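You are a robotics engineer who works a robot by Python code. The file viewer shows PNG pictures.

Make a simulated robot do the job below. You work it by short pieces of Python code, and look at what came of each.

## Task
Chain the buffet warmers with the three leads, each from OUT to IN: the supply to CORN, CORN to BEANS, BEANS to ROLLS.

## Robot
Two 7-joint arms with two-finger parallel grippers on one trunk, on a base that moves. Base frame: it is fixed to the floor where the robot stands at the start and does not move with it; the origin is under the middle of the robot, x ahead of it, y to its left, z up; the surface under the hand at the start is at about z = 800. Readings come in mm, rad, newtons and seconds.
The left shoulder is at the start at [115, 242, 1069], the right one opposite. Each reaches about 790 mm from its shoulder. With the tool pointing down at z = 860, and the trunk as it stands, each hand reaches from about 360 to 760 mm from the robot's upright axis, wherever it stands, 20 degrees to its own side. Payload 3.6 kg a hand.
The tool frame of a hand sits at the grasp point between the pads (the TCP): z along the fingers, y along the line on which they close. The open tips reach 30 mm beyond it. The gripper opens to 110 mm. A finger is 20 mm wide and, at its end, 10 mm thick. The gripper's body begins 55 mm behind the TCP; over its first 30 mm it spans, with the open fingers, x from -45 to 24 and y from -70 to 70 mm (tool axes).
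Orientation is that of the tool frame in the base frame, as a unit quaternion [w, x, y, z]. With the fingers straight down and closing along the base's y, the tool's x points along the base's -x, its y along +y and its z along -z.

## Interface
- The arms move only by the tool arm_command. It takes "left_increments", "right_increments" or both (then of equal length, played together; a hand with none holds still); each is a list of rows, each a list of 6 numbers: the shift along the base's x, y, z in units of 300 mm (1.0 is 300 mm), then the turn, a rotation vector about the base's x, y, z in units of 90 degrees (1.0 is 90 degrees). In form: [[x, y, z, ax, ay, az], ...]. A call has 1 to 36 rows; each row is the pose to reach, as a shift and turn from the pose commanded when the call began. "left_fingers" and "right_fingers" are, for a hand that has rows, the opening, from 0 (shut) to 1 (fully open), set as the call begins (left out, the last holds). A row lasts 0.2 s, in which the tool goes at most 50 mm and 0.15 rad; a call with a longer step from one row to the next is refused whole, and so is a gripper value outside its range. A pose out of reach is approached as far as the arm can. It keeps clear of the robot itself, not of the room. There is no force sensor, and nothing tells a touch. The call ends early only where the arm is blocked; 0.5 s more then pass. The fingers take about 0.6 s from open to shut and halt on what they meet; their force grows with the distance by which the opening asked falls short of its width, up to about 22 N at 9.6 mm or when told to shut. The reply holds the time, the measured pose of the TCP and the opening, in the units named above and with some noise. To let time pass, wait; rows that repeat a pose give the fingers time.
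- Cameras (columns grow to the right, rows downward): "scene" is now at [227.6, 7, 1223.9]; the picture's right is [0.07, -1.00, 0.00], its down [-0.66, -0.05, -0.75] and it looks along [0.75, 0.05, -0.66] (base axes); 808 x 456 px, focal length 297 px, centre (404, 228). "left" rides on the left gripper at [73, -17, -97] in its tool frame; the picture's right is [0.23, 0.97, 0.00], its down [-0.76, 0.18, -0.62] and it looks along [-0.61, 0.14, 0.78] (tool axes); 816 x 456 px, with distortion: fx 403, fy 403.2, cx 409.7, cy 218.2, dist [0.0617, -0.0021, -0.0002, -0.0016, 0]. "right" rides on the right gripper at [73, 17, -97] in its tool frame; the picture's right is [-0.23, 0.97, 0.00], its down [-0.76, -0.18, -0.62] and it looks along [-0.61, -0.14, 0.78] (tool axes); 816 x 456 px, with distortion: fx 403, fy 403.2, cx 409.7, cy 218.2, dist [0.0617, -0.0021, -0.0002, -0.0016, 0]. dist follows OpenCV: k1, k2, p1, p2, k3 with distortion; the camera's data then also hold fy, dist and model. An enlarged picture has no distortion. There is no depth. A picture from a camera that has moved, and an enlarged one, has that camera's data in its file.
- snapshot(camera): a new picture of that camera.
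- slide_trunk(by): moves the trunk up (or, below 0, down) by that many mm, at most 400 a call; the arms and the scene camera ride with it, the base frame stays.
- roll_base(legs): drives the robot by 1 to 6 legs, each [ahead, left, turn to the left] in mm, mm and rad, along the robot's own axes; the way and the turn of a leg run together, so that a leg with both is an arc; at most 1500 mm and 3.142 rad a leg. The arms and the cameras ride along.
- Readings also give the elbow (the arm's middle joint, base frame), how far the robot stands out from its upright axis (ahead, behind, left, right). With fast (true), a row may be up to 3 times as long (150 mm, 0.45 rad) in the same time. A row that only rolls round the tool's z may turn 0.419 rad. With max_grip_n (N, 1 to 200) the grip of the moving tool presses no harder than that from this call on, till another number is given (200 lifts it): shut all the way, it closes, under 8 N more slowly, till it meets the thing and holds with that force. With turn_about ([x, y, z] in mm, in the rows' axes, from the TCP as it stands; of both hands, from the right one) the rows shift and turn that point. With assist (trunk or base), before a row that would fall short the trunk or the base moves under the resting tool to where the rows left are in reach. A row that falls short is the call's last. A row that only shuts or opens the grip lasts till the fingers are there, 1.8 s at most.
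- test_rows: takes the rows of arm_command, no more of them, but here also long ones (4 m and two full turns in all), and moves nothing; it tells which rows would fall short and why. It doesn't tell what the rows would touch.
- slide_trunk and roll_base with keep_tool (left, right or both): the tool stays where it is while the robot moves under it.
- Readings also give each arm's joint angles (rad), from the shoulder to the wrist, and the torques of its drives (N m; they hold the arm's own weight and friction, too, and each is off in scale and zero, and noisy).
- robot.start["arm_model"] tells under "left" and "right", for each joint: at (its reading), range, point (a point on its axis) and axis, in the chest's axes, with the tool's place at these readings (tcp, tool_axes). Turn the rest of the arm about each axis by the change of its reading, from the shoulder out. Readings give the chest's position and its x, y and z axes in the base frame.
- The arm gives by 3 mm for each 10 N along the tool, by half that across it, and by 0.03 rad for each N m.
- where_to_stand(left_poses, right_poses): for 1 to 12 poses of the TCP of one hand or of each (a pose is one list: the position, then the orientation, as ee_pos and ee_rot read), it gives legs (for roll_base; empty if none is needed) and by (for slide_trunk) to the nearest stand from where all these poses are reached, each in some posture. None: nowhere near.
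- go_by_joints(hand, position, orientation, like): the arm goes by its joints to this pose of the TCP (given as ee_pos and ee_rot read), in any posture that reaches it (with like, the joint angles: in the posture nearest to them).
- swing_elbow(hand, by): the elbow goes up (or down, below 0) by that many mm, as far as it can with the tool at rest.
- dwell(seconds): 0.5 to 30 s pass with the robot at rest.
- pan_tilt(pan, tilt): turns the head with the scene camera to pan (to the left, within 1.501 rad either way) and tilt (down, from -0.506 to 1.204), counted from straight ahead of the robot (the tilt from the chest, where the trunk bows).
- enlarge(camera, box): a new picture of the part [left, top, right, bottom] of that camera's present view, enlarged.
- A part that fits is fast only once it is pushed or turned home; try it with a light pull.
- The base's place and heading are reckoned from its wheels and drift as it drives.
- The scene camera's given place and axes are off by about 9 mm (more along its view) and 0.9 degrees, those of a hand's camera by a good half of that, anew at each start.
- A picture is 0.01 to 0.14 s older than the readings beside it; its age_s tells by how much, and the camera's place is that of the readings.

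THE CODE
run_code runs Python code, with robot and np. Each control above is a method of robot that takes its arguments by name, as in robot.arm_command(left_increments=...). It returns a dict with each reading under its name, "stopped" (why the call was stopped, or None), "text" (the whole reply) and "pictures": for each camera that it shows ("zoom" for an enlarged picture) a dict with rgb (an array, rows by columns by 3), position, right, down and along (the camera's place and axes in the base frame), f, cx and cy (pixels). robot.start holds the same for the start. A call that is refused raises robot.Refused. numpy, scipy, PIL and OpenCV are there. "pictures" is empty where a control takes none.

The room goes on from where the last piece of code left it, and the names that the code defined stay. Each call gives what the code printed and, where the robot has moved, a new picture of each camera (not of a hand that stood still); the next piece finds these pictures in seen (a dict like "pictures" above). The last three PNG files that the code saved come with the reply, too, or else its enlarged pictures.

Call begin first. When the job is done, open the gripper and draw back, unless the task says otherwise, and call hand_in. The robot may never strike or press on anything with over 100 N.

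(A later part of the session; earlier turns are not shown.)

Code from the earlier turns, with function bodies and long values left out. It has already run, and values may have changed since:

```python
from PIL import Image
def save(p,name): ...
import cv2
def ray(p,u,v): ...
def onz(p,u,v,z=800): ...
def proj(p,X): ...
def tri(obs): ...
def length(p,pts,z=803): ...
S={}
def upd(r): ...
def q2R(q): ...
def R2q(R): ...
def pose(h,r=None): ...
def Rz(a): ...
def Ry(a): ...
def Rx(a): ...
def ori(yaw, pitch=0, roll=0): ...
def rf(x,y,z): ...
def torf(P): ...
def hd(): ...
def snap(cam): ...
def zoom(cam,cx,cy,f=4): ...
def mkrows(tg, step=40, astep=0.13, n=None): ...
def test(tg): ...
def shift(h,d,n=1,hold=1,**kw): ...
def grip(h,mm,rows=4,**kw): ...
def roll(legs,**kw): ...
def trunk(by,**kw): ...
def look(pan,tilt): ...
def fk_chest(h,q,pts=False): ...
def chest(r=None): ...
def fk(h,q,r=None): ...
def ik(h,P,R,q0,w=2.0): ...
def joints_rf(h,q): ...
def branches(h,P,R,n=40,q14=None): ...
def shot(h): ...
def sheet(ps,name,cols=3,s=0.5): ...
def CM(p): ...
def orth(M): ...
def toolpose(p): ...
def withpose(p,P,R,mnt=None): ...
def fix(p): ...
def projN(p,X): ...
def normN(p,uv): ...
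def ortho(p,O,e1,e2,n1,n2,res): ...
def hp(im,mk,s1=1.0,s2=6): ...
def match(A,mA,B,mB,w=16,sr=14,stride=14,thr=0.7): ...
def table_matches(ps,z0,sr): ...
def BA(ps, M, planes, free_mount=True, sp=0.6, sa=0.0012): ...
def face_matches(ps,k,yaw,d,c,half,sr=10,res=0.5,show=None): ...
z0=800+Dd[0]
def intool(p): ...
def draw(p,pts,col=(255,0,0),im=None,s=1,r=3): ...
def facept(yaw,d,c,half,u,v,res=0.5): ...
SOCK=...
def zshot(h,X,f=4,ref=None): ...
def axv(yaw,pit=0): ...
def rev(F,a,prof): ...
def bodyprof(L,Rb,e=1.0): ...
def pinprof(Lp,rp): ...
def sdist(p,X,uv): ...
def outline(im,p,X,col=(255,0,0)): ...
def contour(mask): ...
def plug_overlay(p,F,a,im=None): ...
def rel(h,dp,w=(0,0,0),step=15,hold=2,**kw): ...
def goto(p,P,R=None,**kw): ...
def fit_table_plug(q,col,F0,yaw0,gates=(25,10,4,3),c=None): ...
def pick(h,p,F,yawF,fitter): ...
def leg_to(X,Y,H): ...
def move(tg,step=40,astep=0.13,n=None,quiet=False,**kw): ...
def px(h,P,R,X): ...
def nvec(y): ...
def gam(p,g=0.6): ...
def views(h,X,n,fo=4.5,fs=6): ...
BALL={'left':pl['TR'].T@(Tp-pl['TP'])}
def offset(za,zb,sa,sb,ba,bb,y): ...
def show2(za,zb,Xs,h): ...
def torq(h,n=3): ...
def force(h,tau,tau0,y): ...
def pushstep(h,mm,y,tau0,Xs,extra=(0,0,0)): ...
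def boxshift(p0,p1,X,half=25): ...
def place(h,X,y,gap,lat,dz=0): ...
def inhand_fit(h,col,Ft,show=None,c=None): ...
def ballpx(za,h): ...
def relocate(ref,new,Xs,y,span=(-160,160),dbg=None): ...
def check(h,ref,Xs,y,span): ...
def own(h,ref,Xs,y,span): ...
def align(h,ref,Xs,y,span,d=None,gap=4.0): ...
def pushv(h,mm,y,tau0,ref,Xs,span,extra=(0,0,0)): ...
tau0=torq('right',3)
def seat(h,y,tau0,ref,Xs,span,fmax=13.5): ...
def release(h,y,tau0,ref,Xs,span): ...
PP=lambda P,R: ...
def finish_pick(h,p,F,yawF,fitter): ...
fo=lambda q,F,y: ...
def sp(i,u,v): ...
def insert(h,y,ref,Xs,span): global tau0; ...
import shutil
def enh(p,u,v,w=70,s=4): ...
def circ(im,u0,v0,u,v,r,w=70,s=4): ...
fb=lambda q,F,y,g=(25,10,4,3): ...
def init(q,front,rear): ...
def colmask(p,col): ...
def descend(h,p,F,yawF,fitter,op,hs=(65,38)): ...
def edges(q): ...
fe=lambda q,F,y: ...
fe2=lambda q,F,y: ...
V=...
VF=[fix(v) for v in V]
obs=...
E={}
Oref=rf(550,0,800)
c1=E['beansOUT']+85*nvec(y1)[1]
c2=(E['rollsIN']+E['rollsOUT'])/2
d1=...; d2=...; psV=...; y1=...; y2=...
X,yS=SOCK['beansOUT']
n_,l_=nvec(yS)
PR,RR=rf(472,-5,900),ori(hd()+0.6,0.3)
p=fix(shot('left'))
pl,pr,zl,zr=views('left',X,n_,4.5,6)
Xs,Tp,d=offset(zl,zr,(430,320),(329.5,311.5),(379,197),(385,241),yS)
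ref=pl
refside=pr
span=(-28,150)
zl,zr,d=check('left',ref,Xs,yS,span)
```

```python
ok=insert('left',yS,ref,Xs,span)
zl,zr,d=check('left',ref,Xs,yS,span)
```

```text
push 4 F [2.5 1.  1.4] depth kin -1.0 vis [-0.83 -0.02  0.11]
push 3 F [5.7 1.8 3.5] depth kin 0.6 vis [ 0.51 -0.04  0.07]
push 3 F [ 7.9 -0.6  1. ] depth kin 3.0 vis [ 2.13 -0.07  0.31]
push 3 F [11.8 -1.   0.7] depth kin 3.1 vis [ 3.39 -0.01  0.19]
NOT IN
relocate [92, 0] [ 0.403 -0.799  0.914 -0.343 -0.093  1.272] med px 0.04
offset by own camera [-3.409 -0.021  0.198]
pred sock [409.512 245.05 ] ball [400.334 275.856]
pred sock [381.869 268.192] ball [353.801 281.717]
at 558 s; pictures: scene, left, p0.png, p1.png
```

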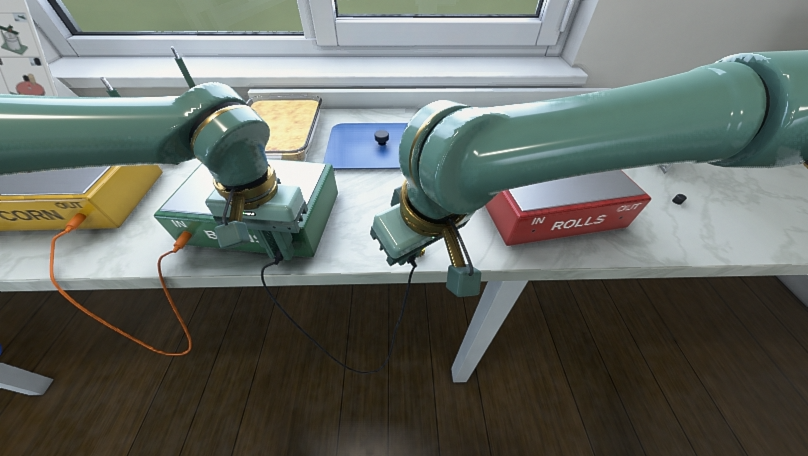

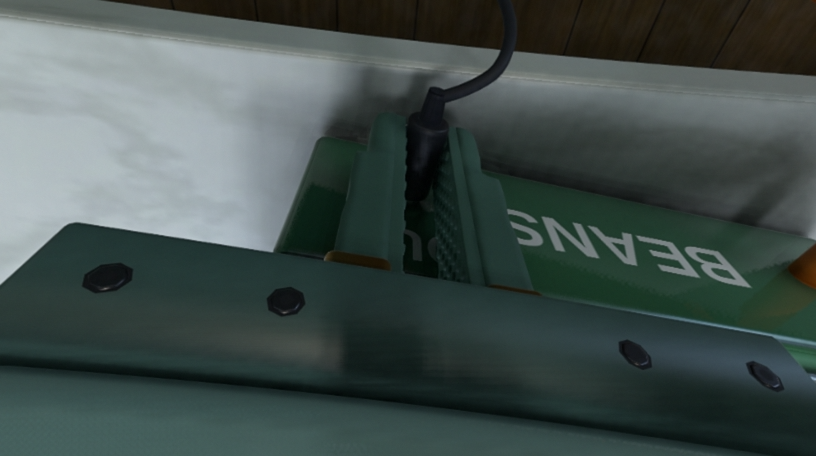

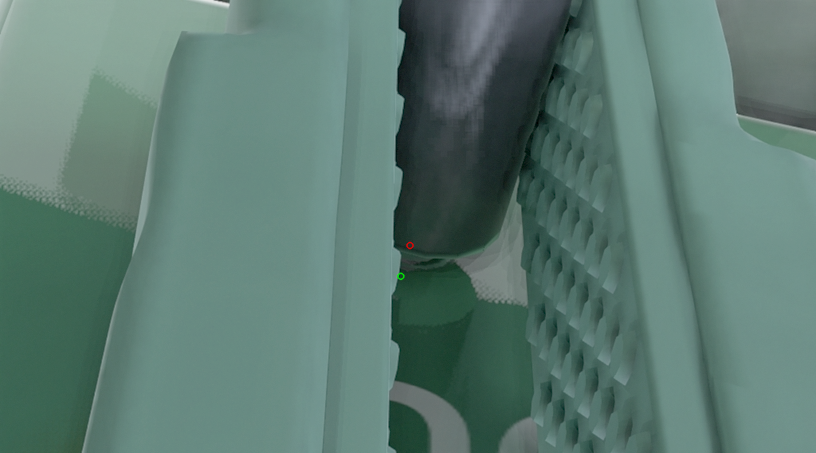

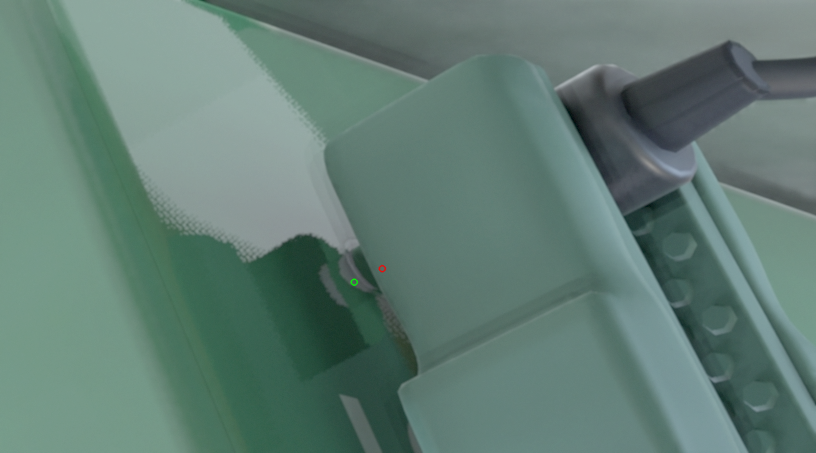

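```python
for i in range(6):
    Fc,dep=pushv('left',1.8,yS,tau0,ref,Xs,span)
    if Fc[0]>19 or dep>7.0: break
zl,zr,d=check('left',ref,Xs,yS,span)
print(boxshift(refside,fix(shot('right')),Xs-33*l_-[0,0,38],15))
```

```text
push 1.8 F [ 8.6 -1.1  1.2] depth kin 6.6 vis [ 7.3  -0.07  0.36]
relocate [93, 0] [ 0.719  0.179 -0.459 -0.083  0.047  2.613] med px 0.04
offset by own camera [-7.306 -0.061  0.356]
pred sock [411.324 226.312] ball [391.521 293.813]
pred sock [392.961 256.115] ball [333.847 285.309]
(np.float64(-2.0), np.float64(0.25), np.float32(0.99307513))
at 561 s; pictures: scene, left, p0.png, p1.png
```

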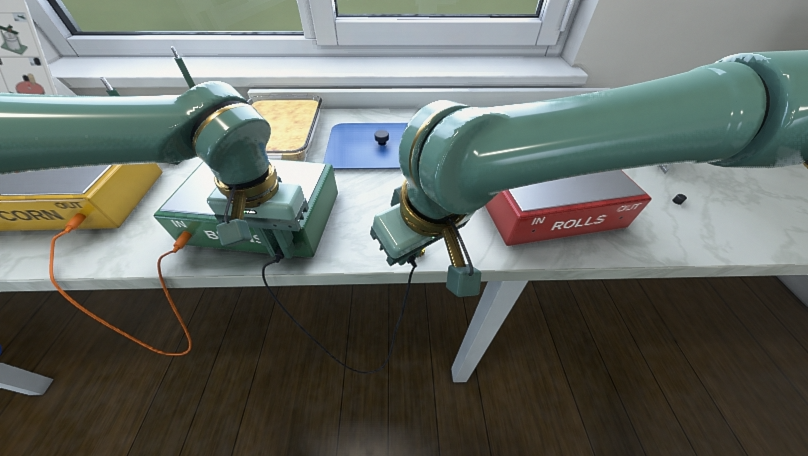

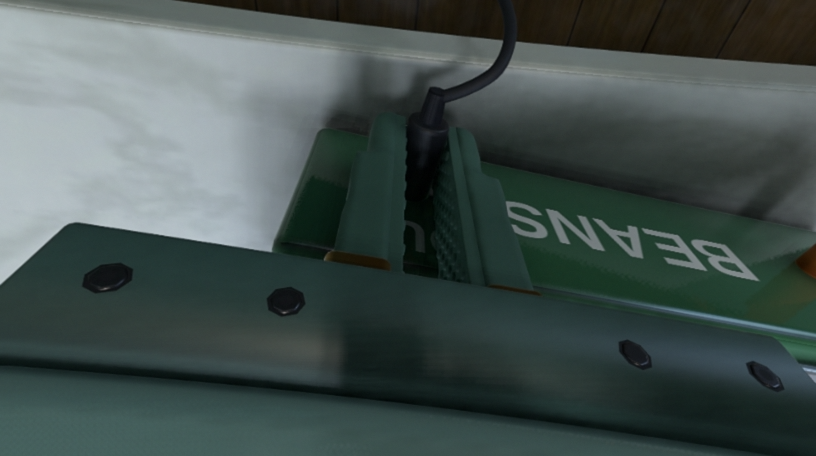

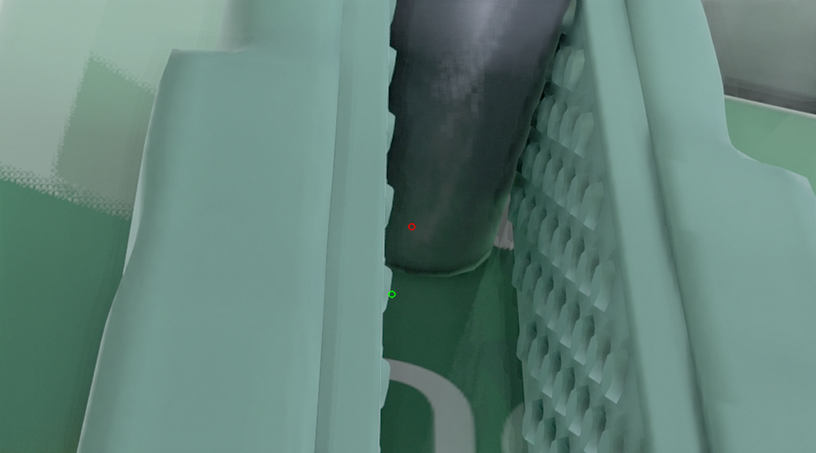

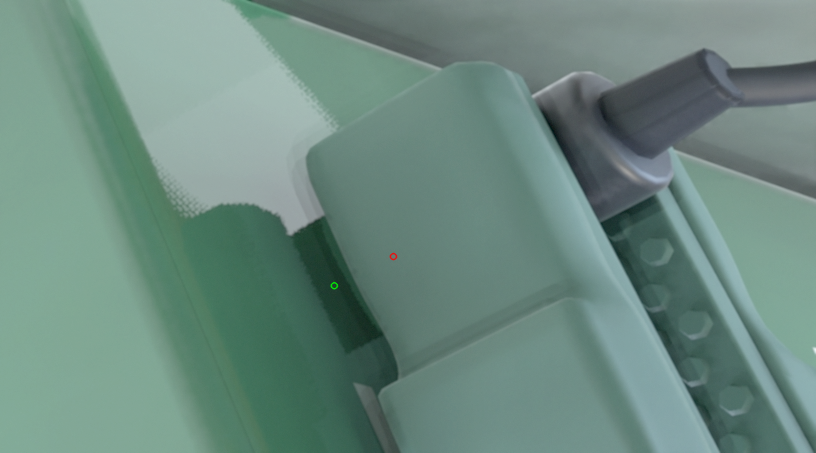

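```python
Fc=seat('left',yS,tau0,ref,Xs,span)
release('left',yS,tau0,ref,Xs,span)
shutil.copy('p0.png','p2.png')
SOCK['beansOUT']=(Xs,yS)
X,yS=SOCK['rollsIN']; n_,l_=nvec(yS); BALL['right']=np.array([-21.8,0.0,23.6])
PLf,RLf=rf(480,-15,915),ori(hd()-0.4,0.4); print(px('left',PLf,RLf,X),ik('left',PLf,RLf,np.array(S['left_joint angles'])))
move({'right':place('right',X,yS,40,9,40)},step=15,astep=0.08)
move({'left':(PLf,RLf),'right':place('right',X,yS,30,9,3)},step=15,astep=0.08,left_fingers=0.1)
p=fix(shot('right')); goto(p,*place('right',X,yS,13,9),step=10)
pr,pl,zr,zl=views('right',X,n_,4.5,6); show2(zr,zl,X,'right')
```

```text
push 1.8 F [11.2 -1.6  0.9] depth kin 6.3 vis [7.23 0.01 0.2 ]
push 1.8 F [13.3  0.3  3.3] depth kin 8.2 vis [ 7.59 -0.21  0.5 ]
push 1.8 F [15.9  0.2  1.6] depth kin 8.9 vis [ 7.68 -0.13  0.52]
push -7.206737298961865 F [1.6 1.5 5.3] depth kin 8.8 vis [ 7.74 -0.16  0.52]
push -2.5427914187071834 F [-5.1  3.5  3.6] depth kin 8.6 vis [ 7.72 -0.21  0.54]
home 7.680566554190321 under pull 7.7211103954309275 -5.127609308646371
push 5 F [7.  0.4 1.8] depth kin 8.9 vis [ 7.84 -0.3   0.72]
push -1.9103917158467278 F [2.2 1.  1.9] depth kin 9.6 vis [ 7.77 -0.24  0.59]
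left opening 44.6
[141.966 168.951] (array([ 2.009,  0.271, -1.727,  1.976, -2.3  ,  1.551, -2.237]), np.float64(0.01808081953245074))
right rf [ 496.767 -221.03   902.9  ] err 0.6 0.0052 open 12.6 q [2.11, 0.852, -1.892, 1.957, 2.217, -1.688, 1.386] elb [ 333.163 -456.547 1137.2  ]
left rf [480.304 -15.482 914.9  ] err 0.6 0.0048 open 10.4 q [2.051, 0.26, -1.758, 1.976, -2.264, 1.515, -2.213] elb [ 410.36   294.621 1143.6  ]
right rf [ 507.265 -218.977  864.7  ] err 0.9 0.0096 open 12.6 q [2.016, 0.831, -1.892, 1.909, 2.119, -1.618, 1.342] elb [ 343.446 -451.615 1113.9  ]
pred sock [389.094 317.694] ball [446.516 199.515]
pred sock [501.373 319.91 ] ball [440.8   239.881]
at 589 s; pictures: scene, right, left, p2.png, p0.png, p1.png
```

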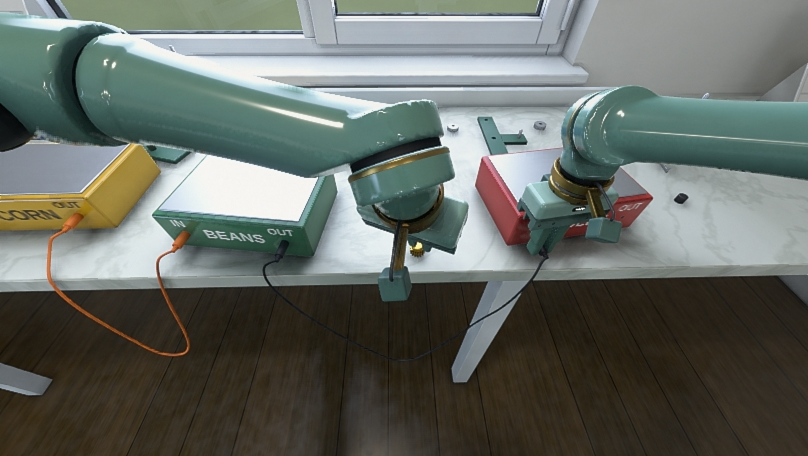

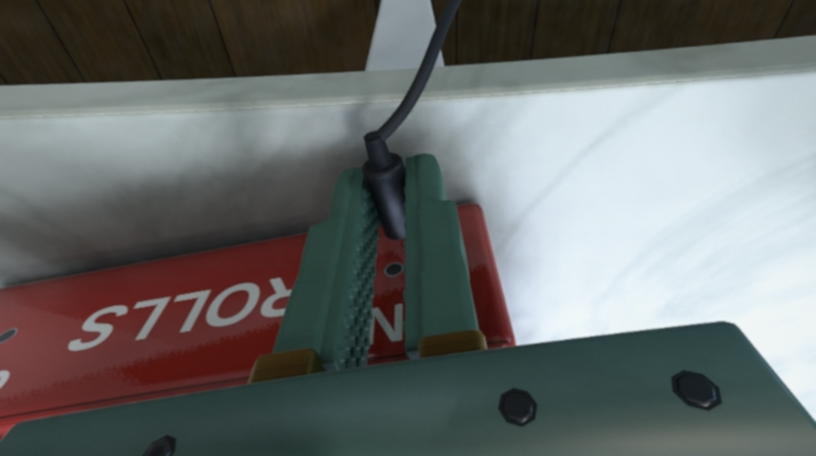

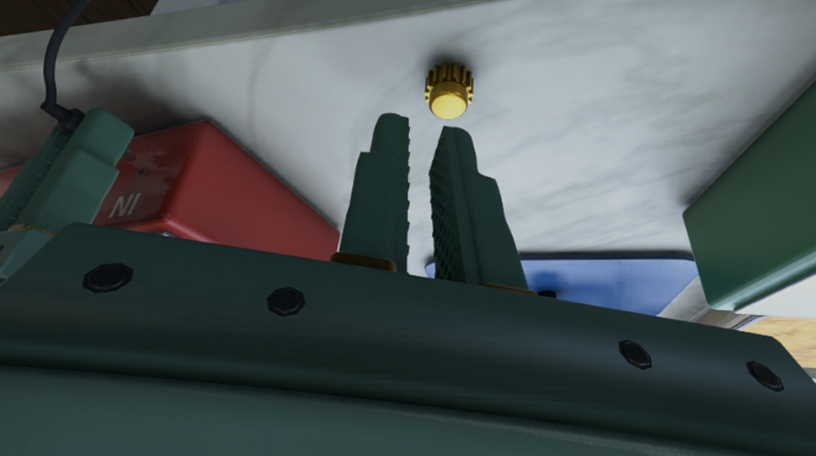

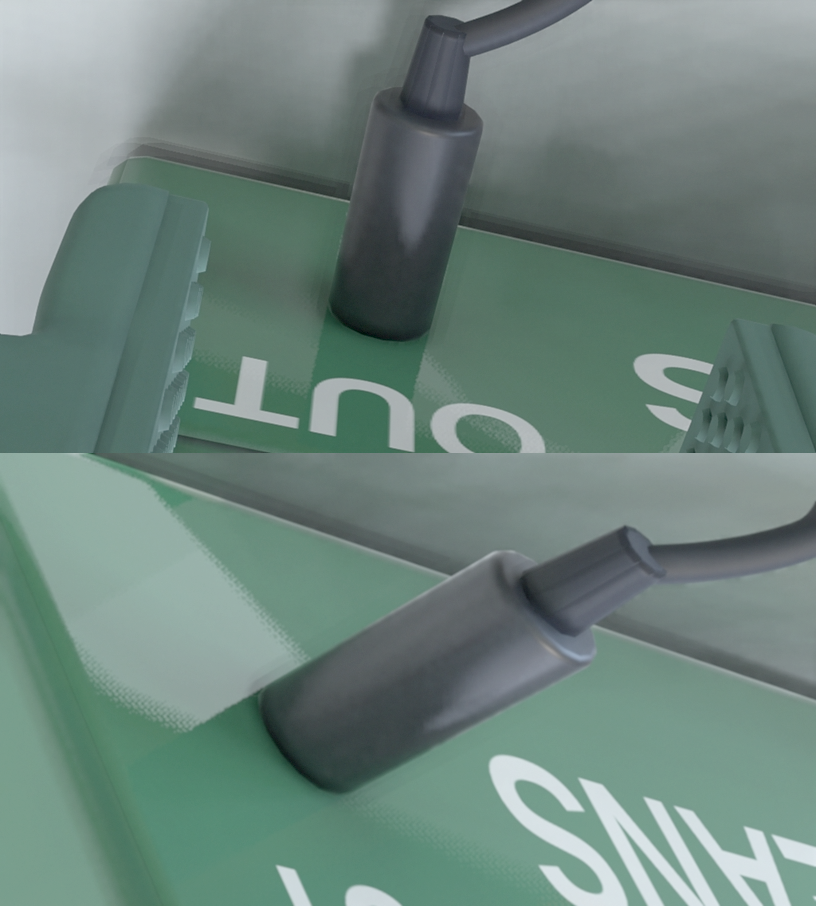

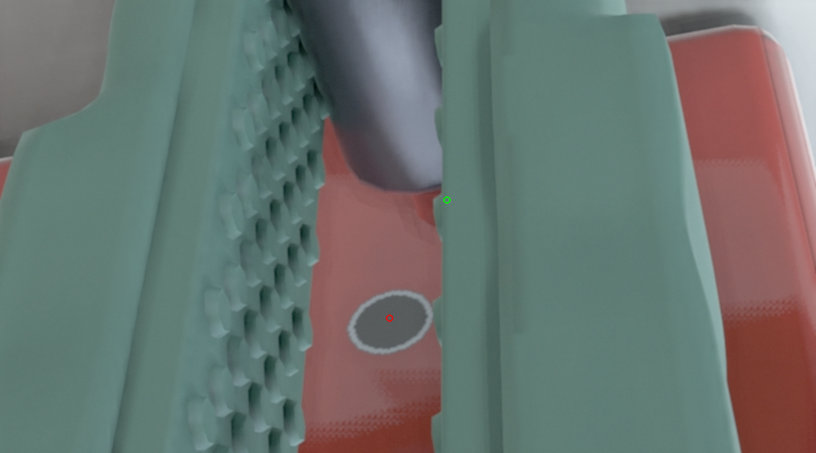

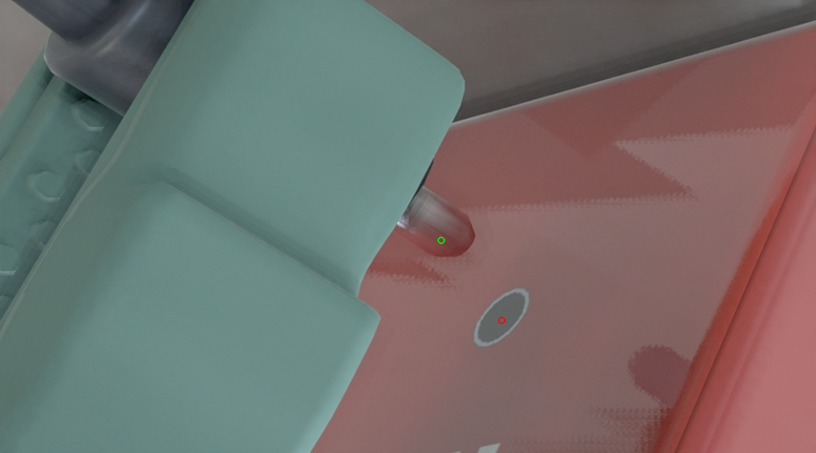

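```python
Xs,Tp,d=offset(zr,zl,(390,322),(501,317.5),(447,194.5),(448.5,231),yS)
BALL['right']=zr['TR'].T@(Tp-zr['TP']); ref=pr; refside=pl; span=(-190,28)
d=align('right',ref,Xs,yS,span,d,gap=4.3)
zr,zl,d=check('right',ref,Xs,yS,span)
```

```text
res [0.325 0.325] [0.134 0.134] offset n,l,z [12.757 -8.194  0.848] ball in tool [-22.205  -0.075  24.903]
relocate [81, 2] [ 0.033 -1.691  0.362  0.419  0.131 -0.368] med px 0.03
offset [ 3.878 -0.511 -1.316]
relocate [83, 3] [0.363 0.388 0.09  1.286 0.804 1.369] med px 0.04
offset [ 4.754  0.463 -0.288]
relocate [83, 2] [ 1.021 -0.613 -0.31   1.875  0.236  1.23 ] med px 0.04
offset [ 3.897 -0.24   0.52 ]
relocate [85, 2] [ 0.983 -0.614 -0.253  2.187  0.233  1.428] med px 0.04
offset [ 3.93  -0.265  0.46 ]
relocate [83, 2] [ 0.876 -0.651 -0.203  0.42   0.147  1.653] med px 0.03
offset [ 4.429 -0.266  0.115]
relocate [83, 2] [ 0.94  -0.639 -0.234  0.366  0.133  1.56 ] med px 0.04
offset by own camera [ 4.413 -0.268  0.146]
pred sock [424.545 274.353] ball [416.109 235.107]
pred sock [491.164 291.316] ball [456.789 266.696]
at 596 s; pictures: scene, right, p0.png, p1.png
```

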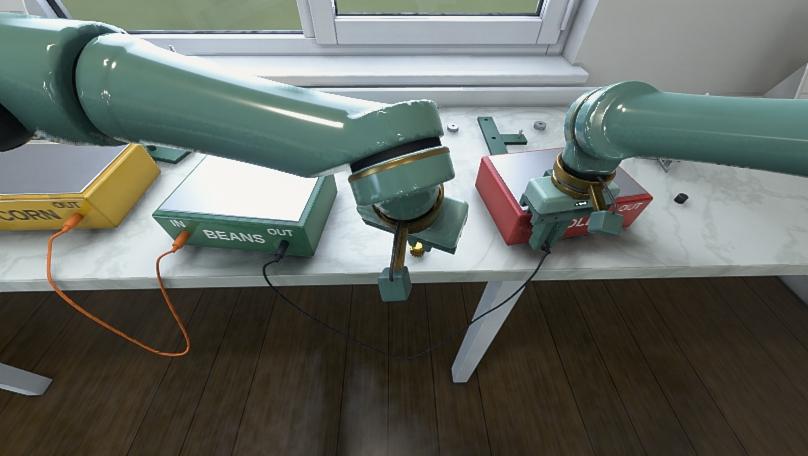

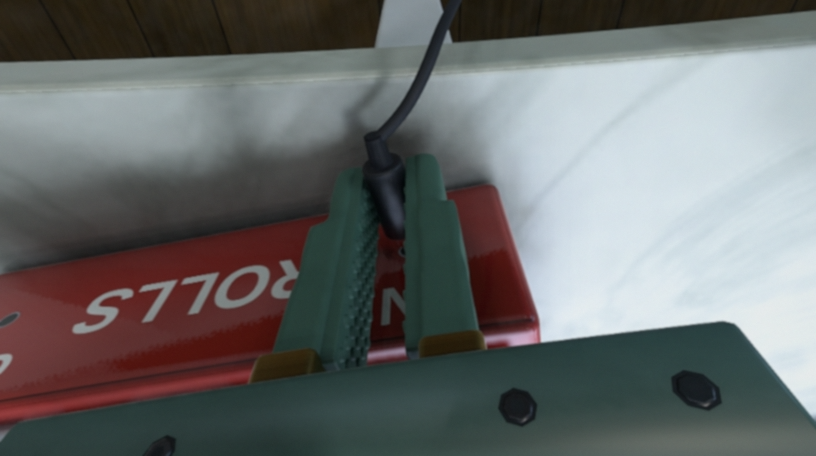

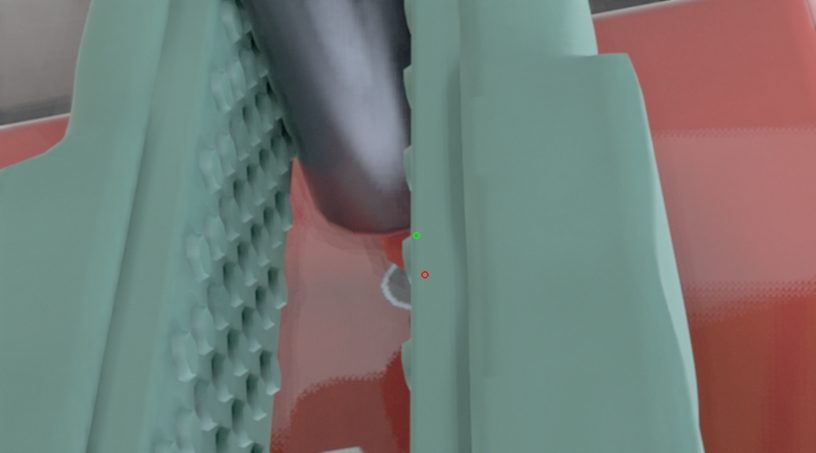

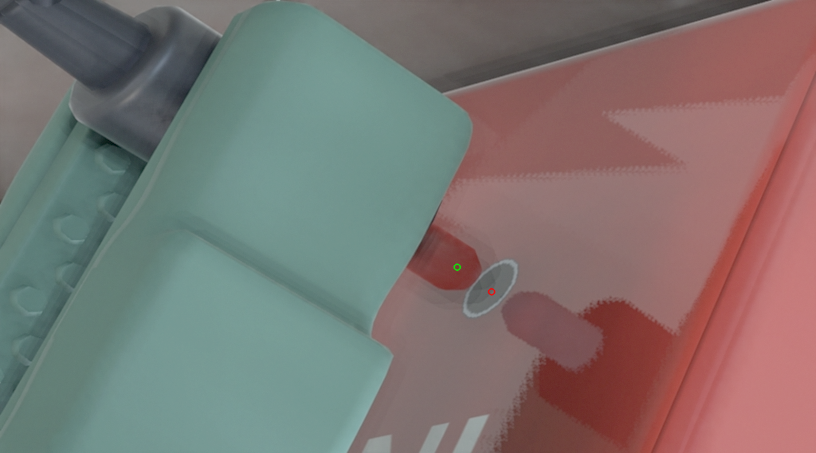

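```python
tau0=torq('right',3)
for mm in (4,3,3,2,2,2,1.5,1.5):
    Fc,dep=pushv('right',mm,yS,tau0,ref,Xs,span)
    if Fc[0]>17 or dep>6.5: break
if dep>6.5: seat('right',yS,tau0,ref,Xs,span)
zr,zl,d=check('right',ref,Xs,yS,span)
```

```text
push 4 F [2.1 1.8 1.9] depth kin -0.8 vis [-1.1  -0.24  0.16]
push 3 F [4.1 0.1 1.4] depth kin 0.9 vis [ 0.71 -0.04  0.39]
push 3 F [8.8 2.4 0.9] depth kin 2.1 vis [ 2.47 -0.21  0.22]
push 2 F [11.2  1.6  1.3] depth kin 2.8 vis [ 3.31 -0.21  0.2 ]
push 2 F [8.5 1.1 1.9] depth kin 5.7 vis [ 6.5  -0.12  0.42]
push 2 F [13.3  1.9  1.4] depth kin 7.1 vis [ 7.43 -0.18  0.35]
push 1.8 F [13.9 -0.7  2.8] depth kin 8.7 vis [ 8.01 -0.11  0.88]
push -6.331016610942293 F [-4.3 -2.7  2.9] depth kin 8.9 vis [ 8.05 -0.02  0.9 ]
push 0.42021782882044345 F [-4.3 -2.7  3. ] depth kin 8.9 vis [ 8.07 -0.    0.92]
home 8.008729483070159 under pull 8.067237358431699 -4.277885099932412
relocate [91, 0] [-0.064 -1.99  -0.231  0.534  0.148  4.373] med px 0.05
offset by own camera [-8.084  0.016  0.932]
pred sock [416.962 228.142] ball [438.421 293.124]
pred sock [436.11  262.717] ball [503.774 296.643]
at 616 s; pictures: scene, right, p0.png, p1.png
```

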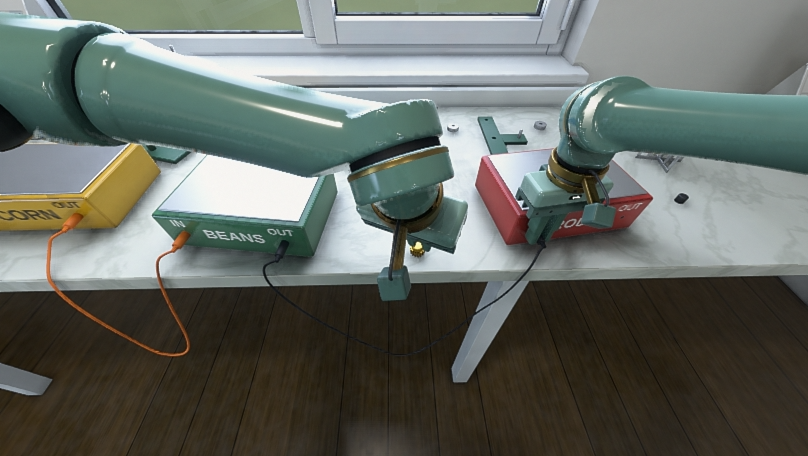

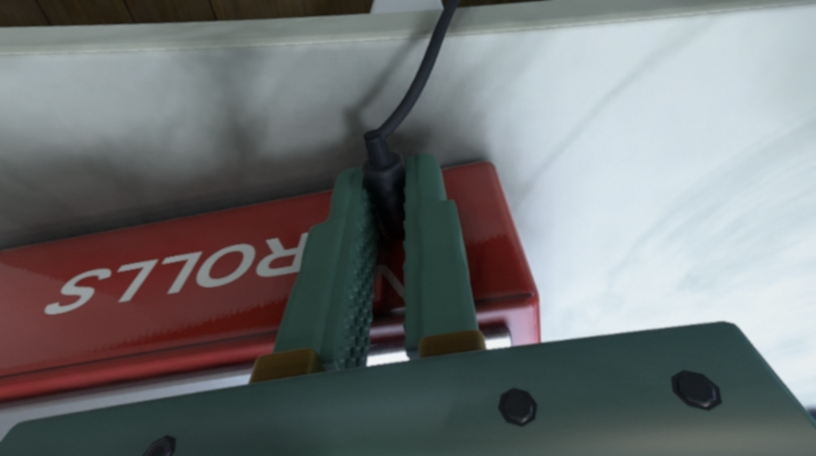

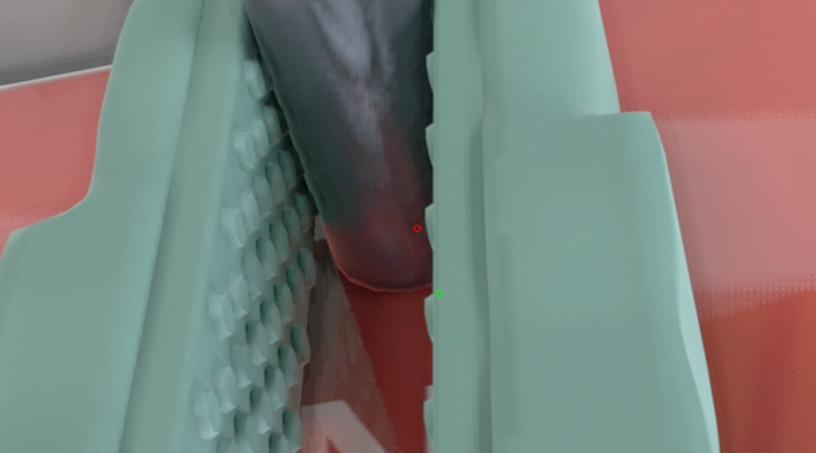

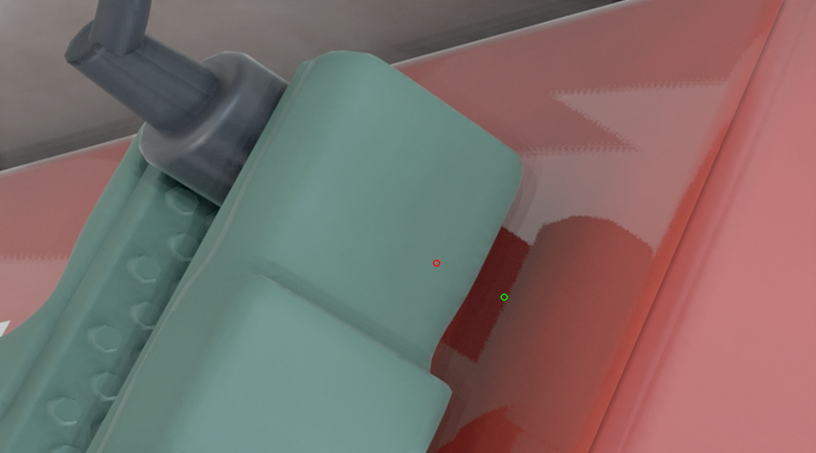

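```python
release('right',yS,tau0,ref,Xs,span)
SOCK['rollsIN']=(Xs,yS)
move({'left':(rf(460,150,1030),ori(hd()+0.1)),'right':(rf(480,-230,1030),ori(hd()+0.1))},left_fingers=1.0,right_fingers=1.0)
roll([[-80,0,0]])
trunk(100)
```

```text
push 5 F [10.1 -0.1  3.7] depth kin 8.4 vis [ 7.96 -0.08  0.82]
push -3.1064793710808836 F [ 1.5 -1.5  5.1] depth kin 8.2 vis [ 8.03 -0.04  0.85]
right opening 44.7
left rf [ 459.237  149.054 1031.   ] err 1.5 0.0053 open 109.9 q [2.316, 0.667, -1.696, 1.943, -1.785, 1.95, -2.421] elb [ 343.111  414.73  1198.9  ]
right rf [ 477.207 -230.356 1029.5  ] err 2.8 0.0047 open 109.8 q [2.442, 0.864, -1.885, 1.922, 2.623, -1.946, 1.536] elb [ 299.814 -461.678 1202.1  ]
base [-319.2, 662.9, 0.175] None [531.0, 321.0, 476.0, 532.0]
trunk [-298.0, 465.0] None [532.0, 321.0, 464.0, 517.0] [  57.392   -1.732 1183.4  ]
at 630 s; pictures: scene, right, left, p0.png
```

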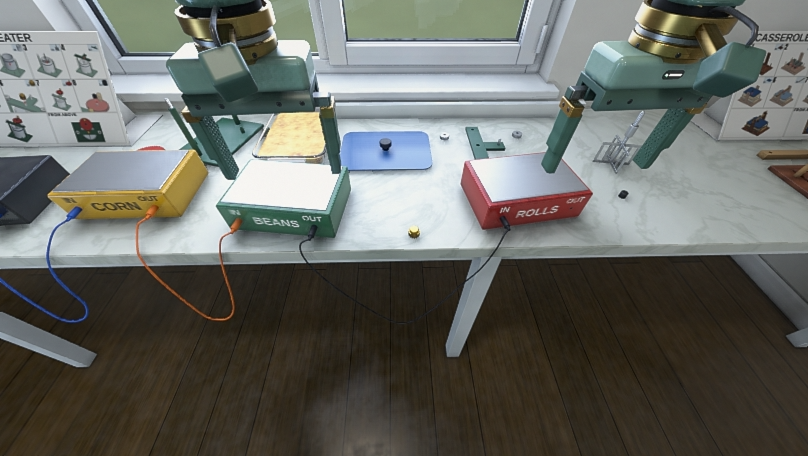

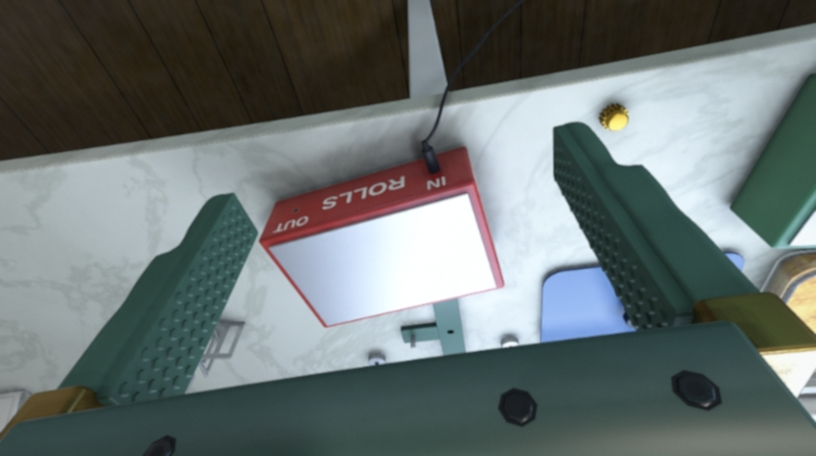

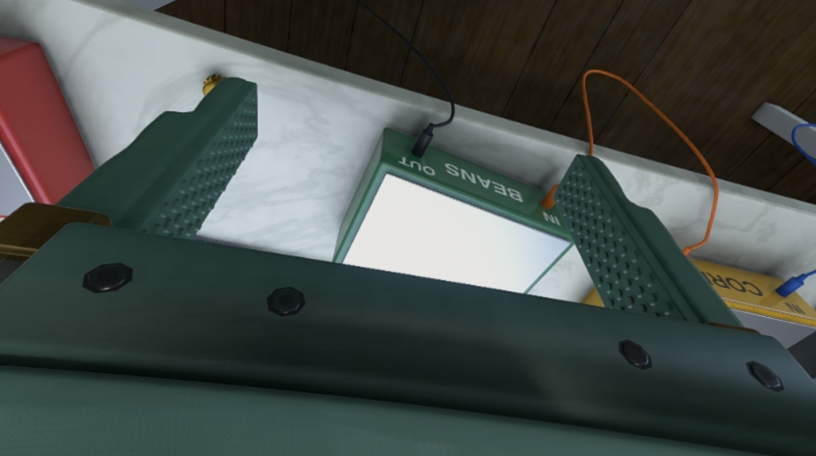

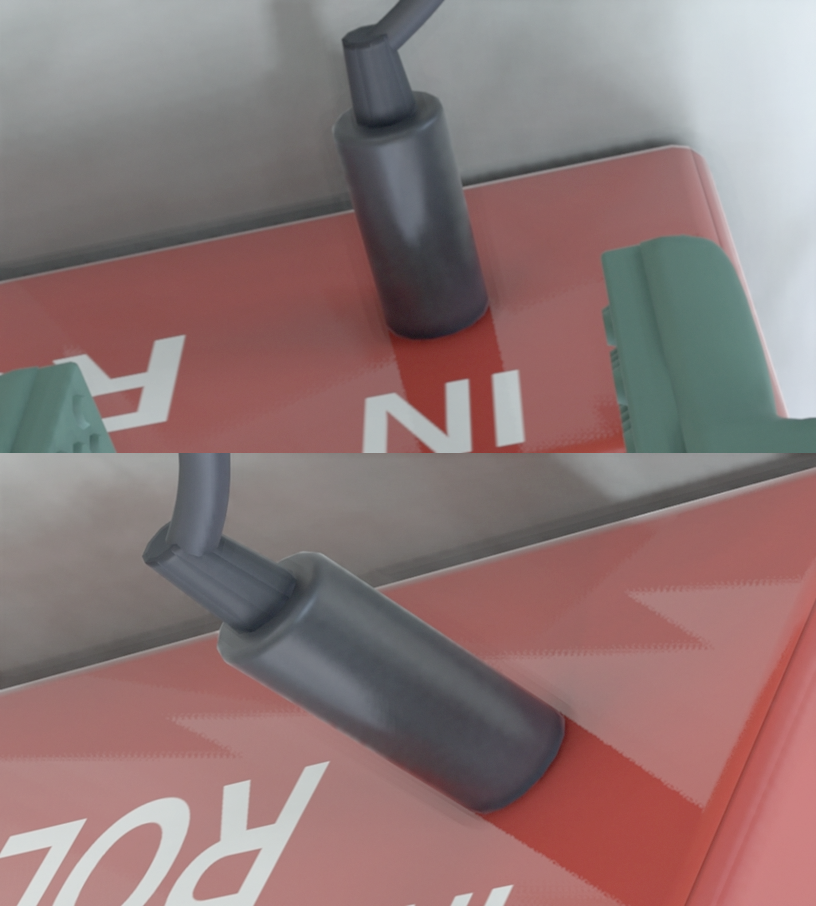

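```python
out=[]
def insp(h,X):
    p=fix(shot(h)); u=projN(p,X); q=zshot(h,X,6,p); out.append(gam(q,0.7)[:, 180:636]); print(h,u)
insp('left',SOCK['beansOUT'][0]); insp('right',SOCK['rollsIN'][0])
roll([[0,620,0]])
move({'left':(rf(560,330,1060),ori(hd()+0.3)),'right':(rf(560,-170,1060),ori(hd()))},quiet=True)
def off(k): return SOCK[k][0]
for h,k in (('left','supOUT'),('left','cornIN'),('right','cornOUT'),('right','beansIN')):
    X=off(k); Xr=torf(X)
    move({h:(rf(Xr[0]-45,Xr[1]+(20 if h=='left' else -20),1010),ori(hd()+(0.1 if h=='left' else 0)))},quiet=True); insp(h,X)
    if k=='cornIN': move({'left':(rf(500,330,1080),ori(hd()+0.3))},quiet=True)
out=[cv2.resize(o,(456,456)) for o in out]
Image.fromarray(np.vstack([np.hstack([out[2],out[3],out[4]]),np.hstack([out[5],out[0],out[1]])])).save('p0.png')
move({'left':(rf(430,300,1170),ori(hd()+0.3)),'right':(rf(440,-300,1170),ori(hd()))},quiet=True)
roll([[-60,-150,0]]); trunk(120); look(0,0.8); upd(robot.dwell(seconds=3))
```

```text
left [418.311 151.564]
right [432.369 168.788]
base [-419.4, 1274.1, 0.168] None [531.0, 321.0, 464.0, 518.0]
left [364.322  95.851]
left [370.291  91.894]
right [442.362 116.658]
right [442.491 120.398]
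base [-457.1, 1115.1, 0.168] None [495.0, 312.0, 564.0, 560.0]
trunk [-431.0, 333.0] None [496.0, 312.0, 553.0, 546.0] [  22.687   -0.196 1317.4  ]
at 657 s; pictures: scene, right, left, p0.png
```

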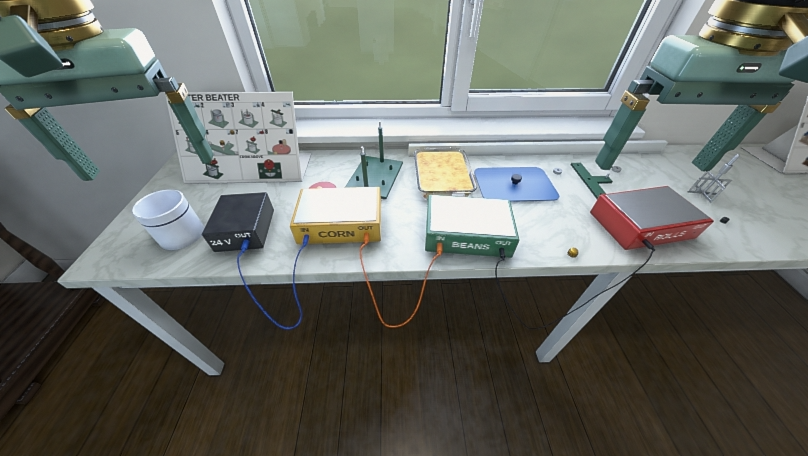

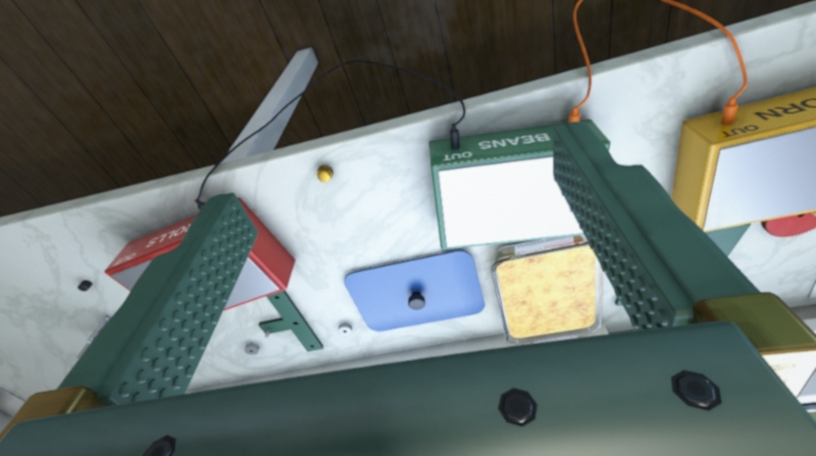

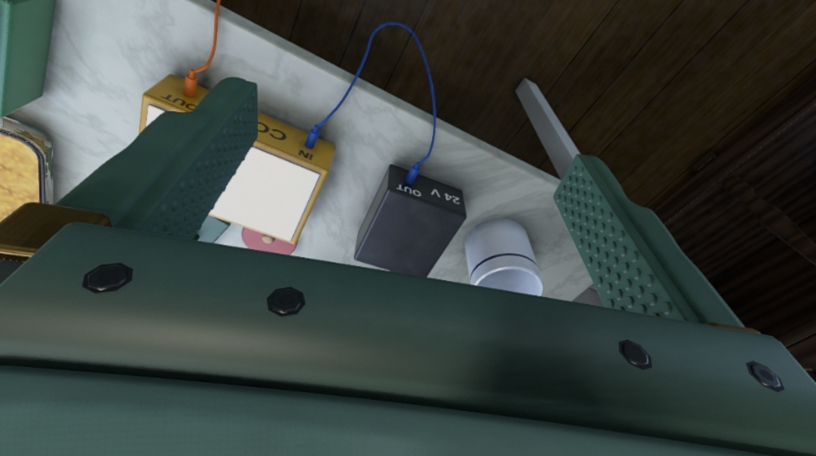

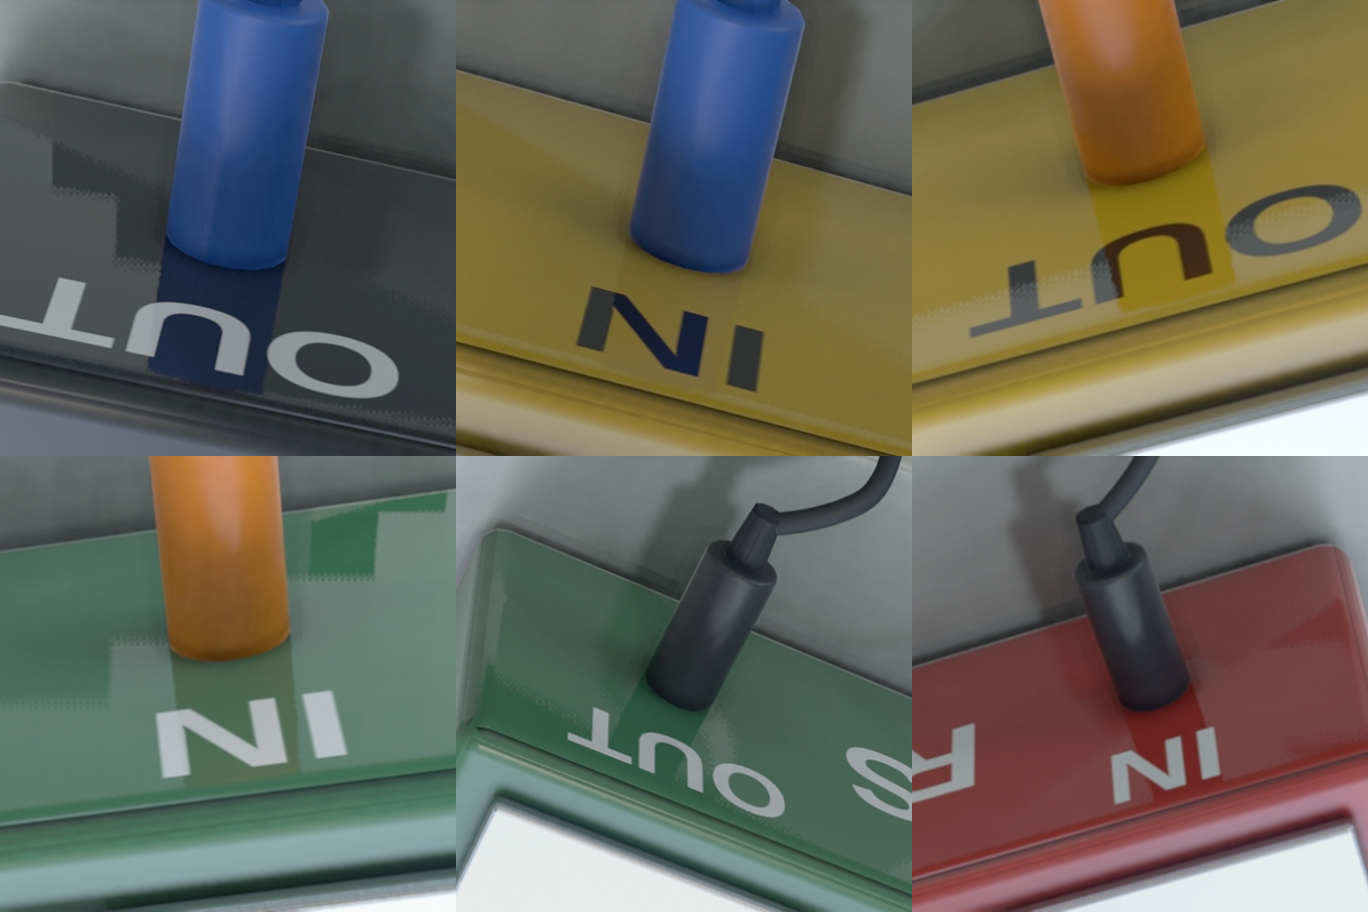

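Request:
hand_in()

```text
Handed in.
```

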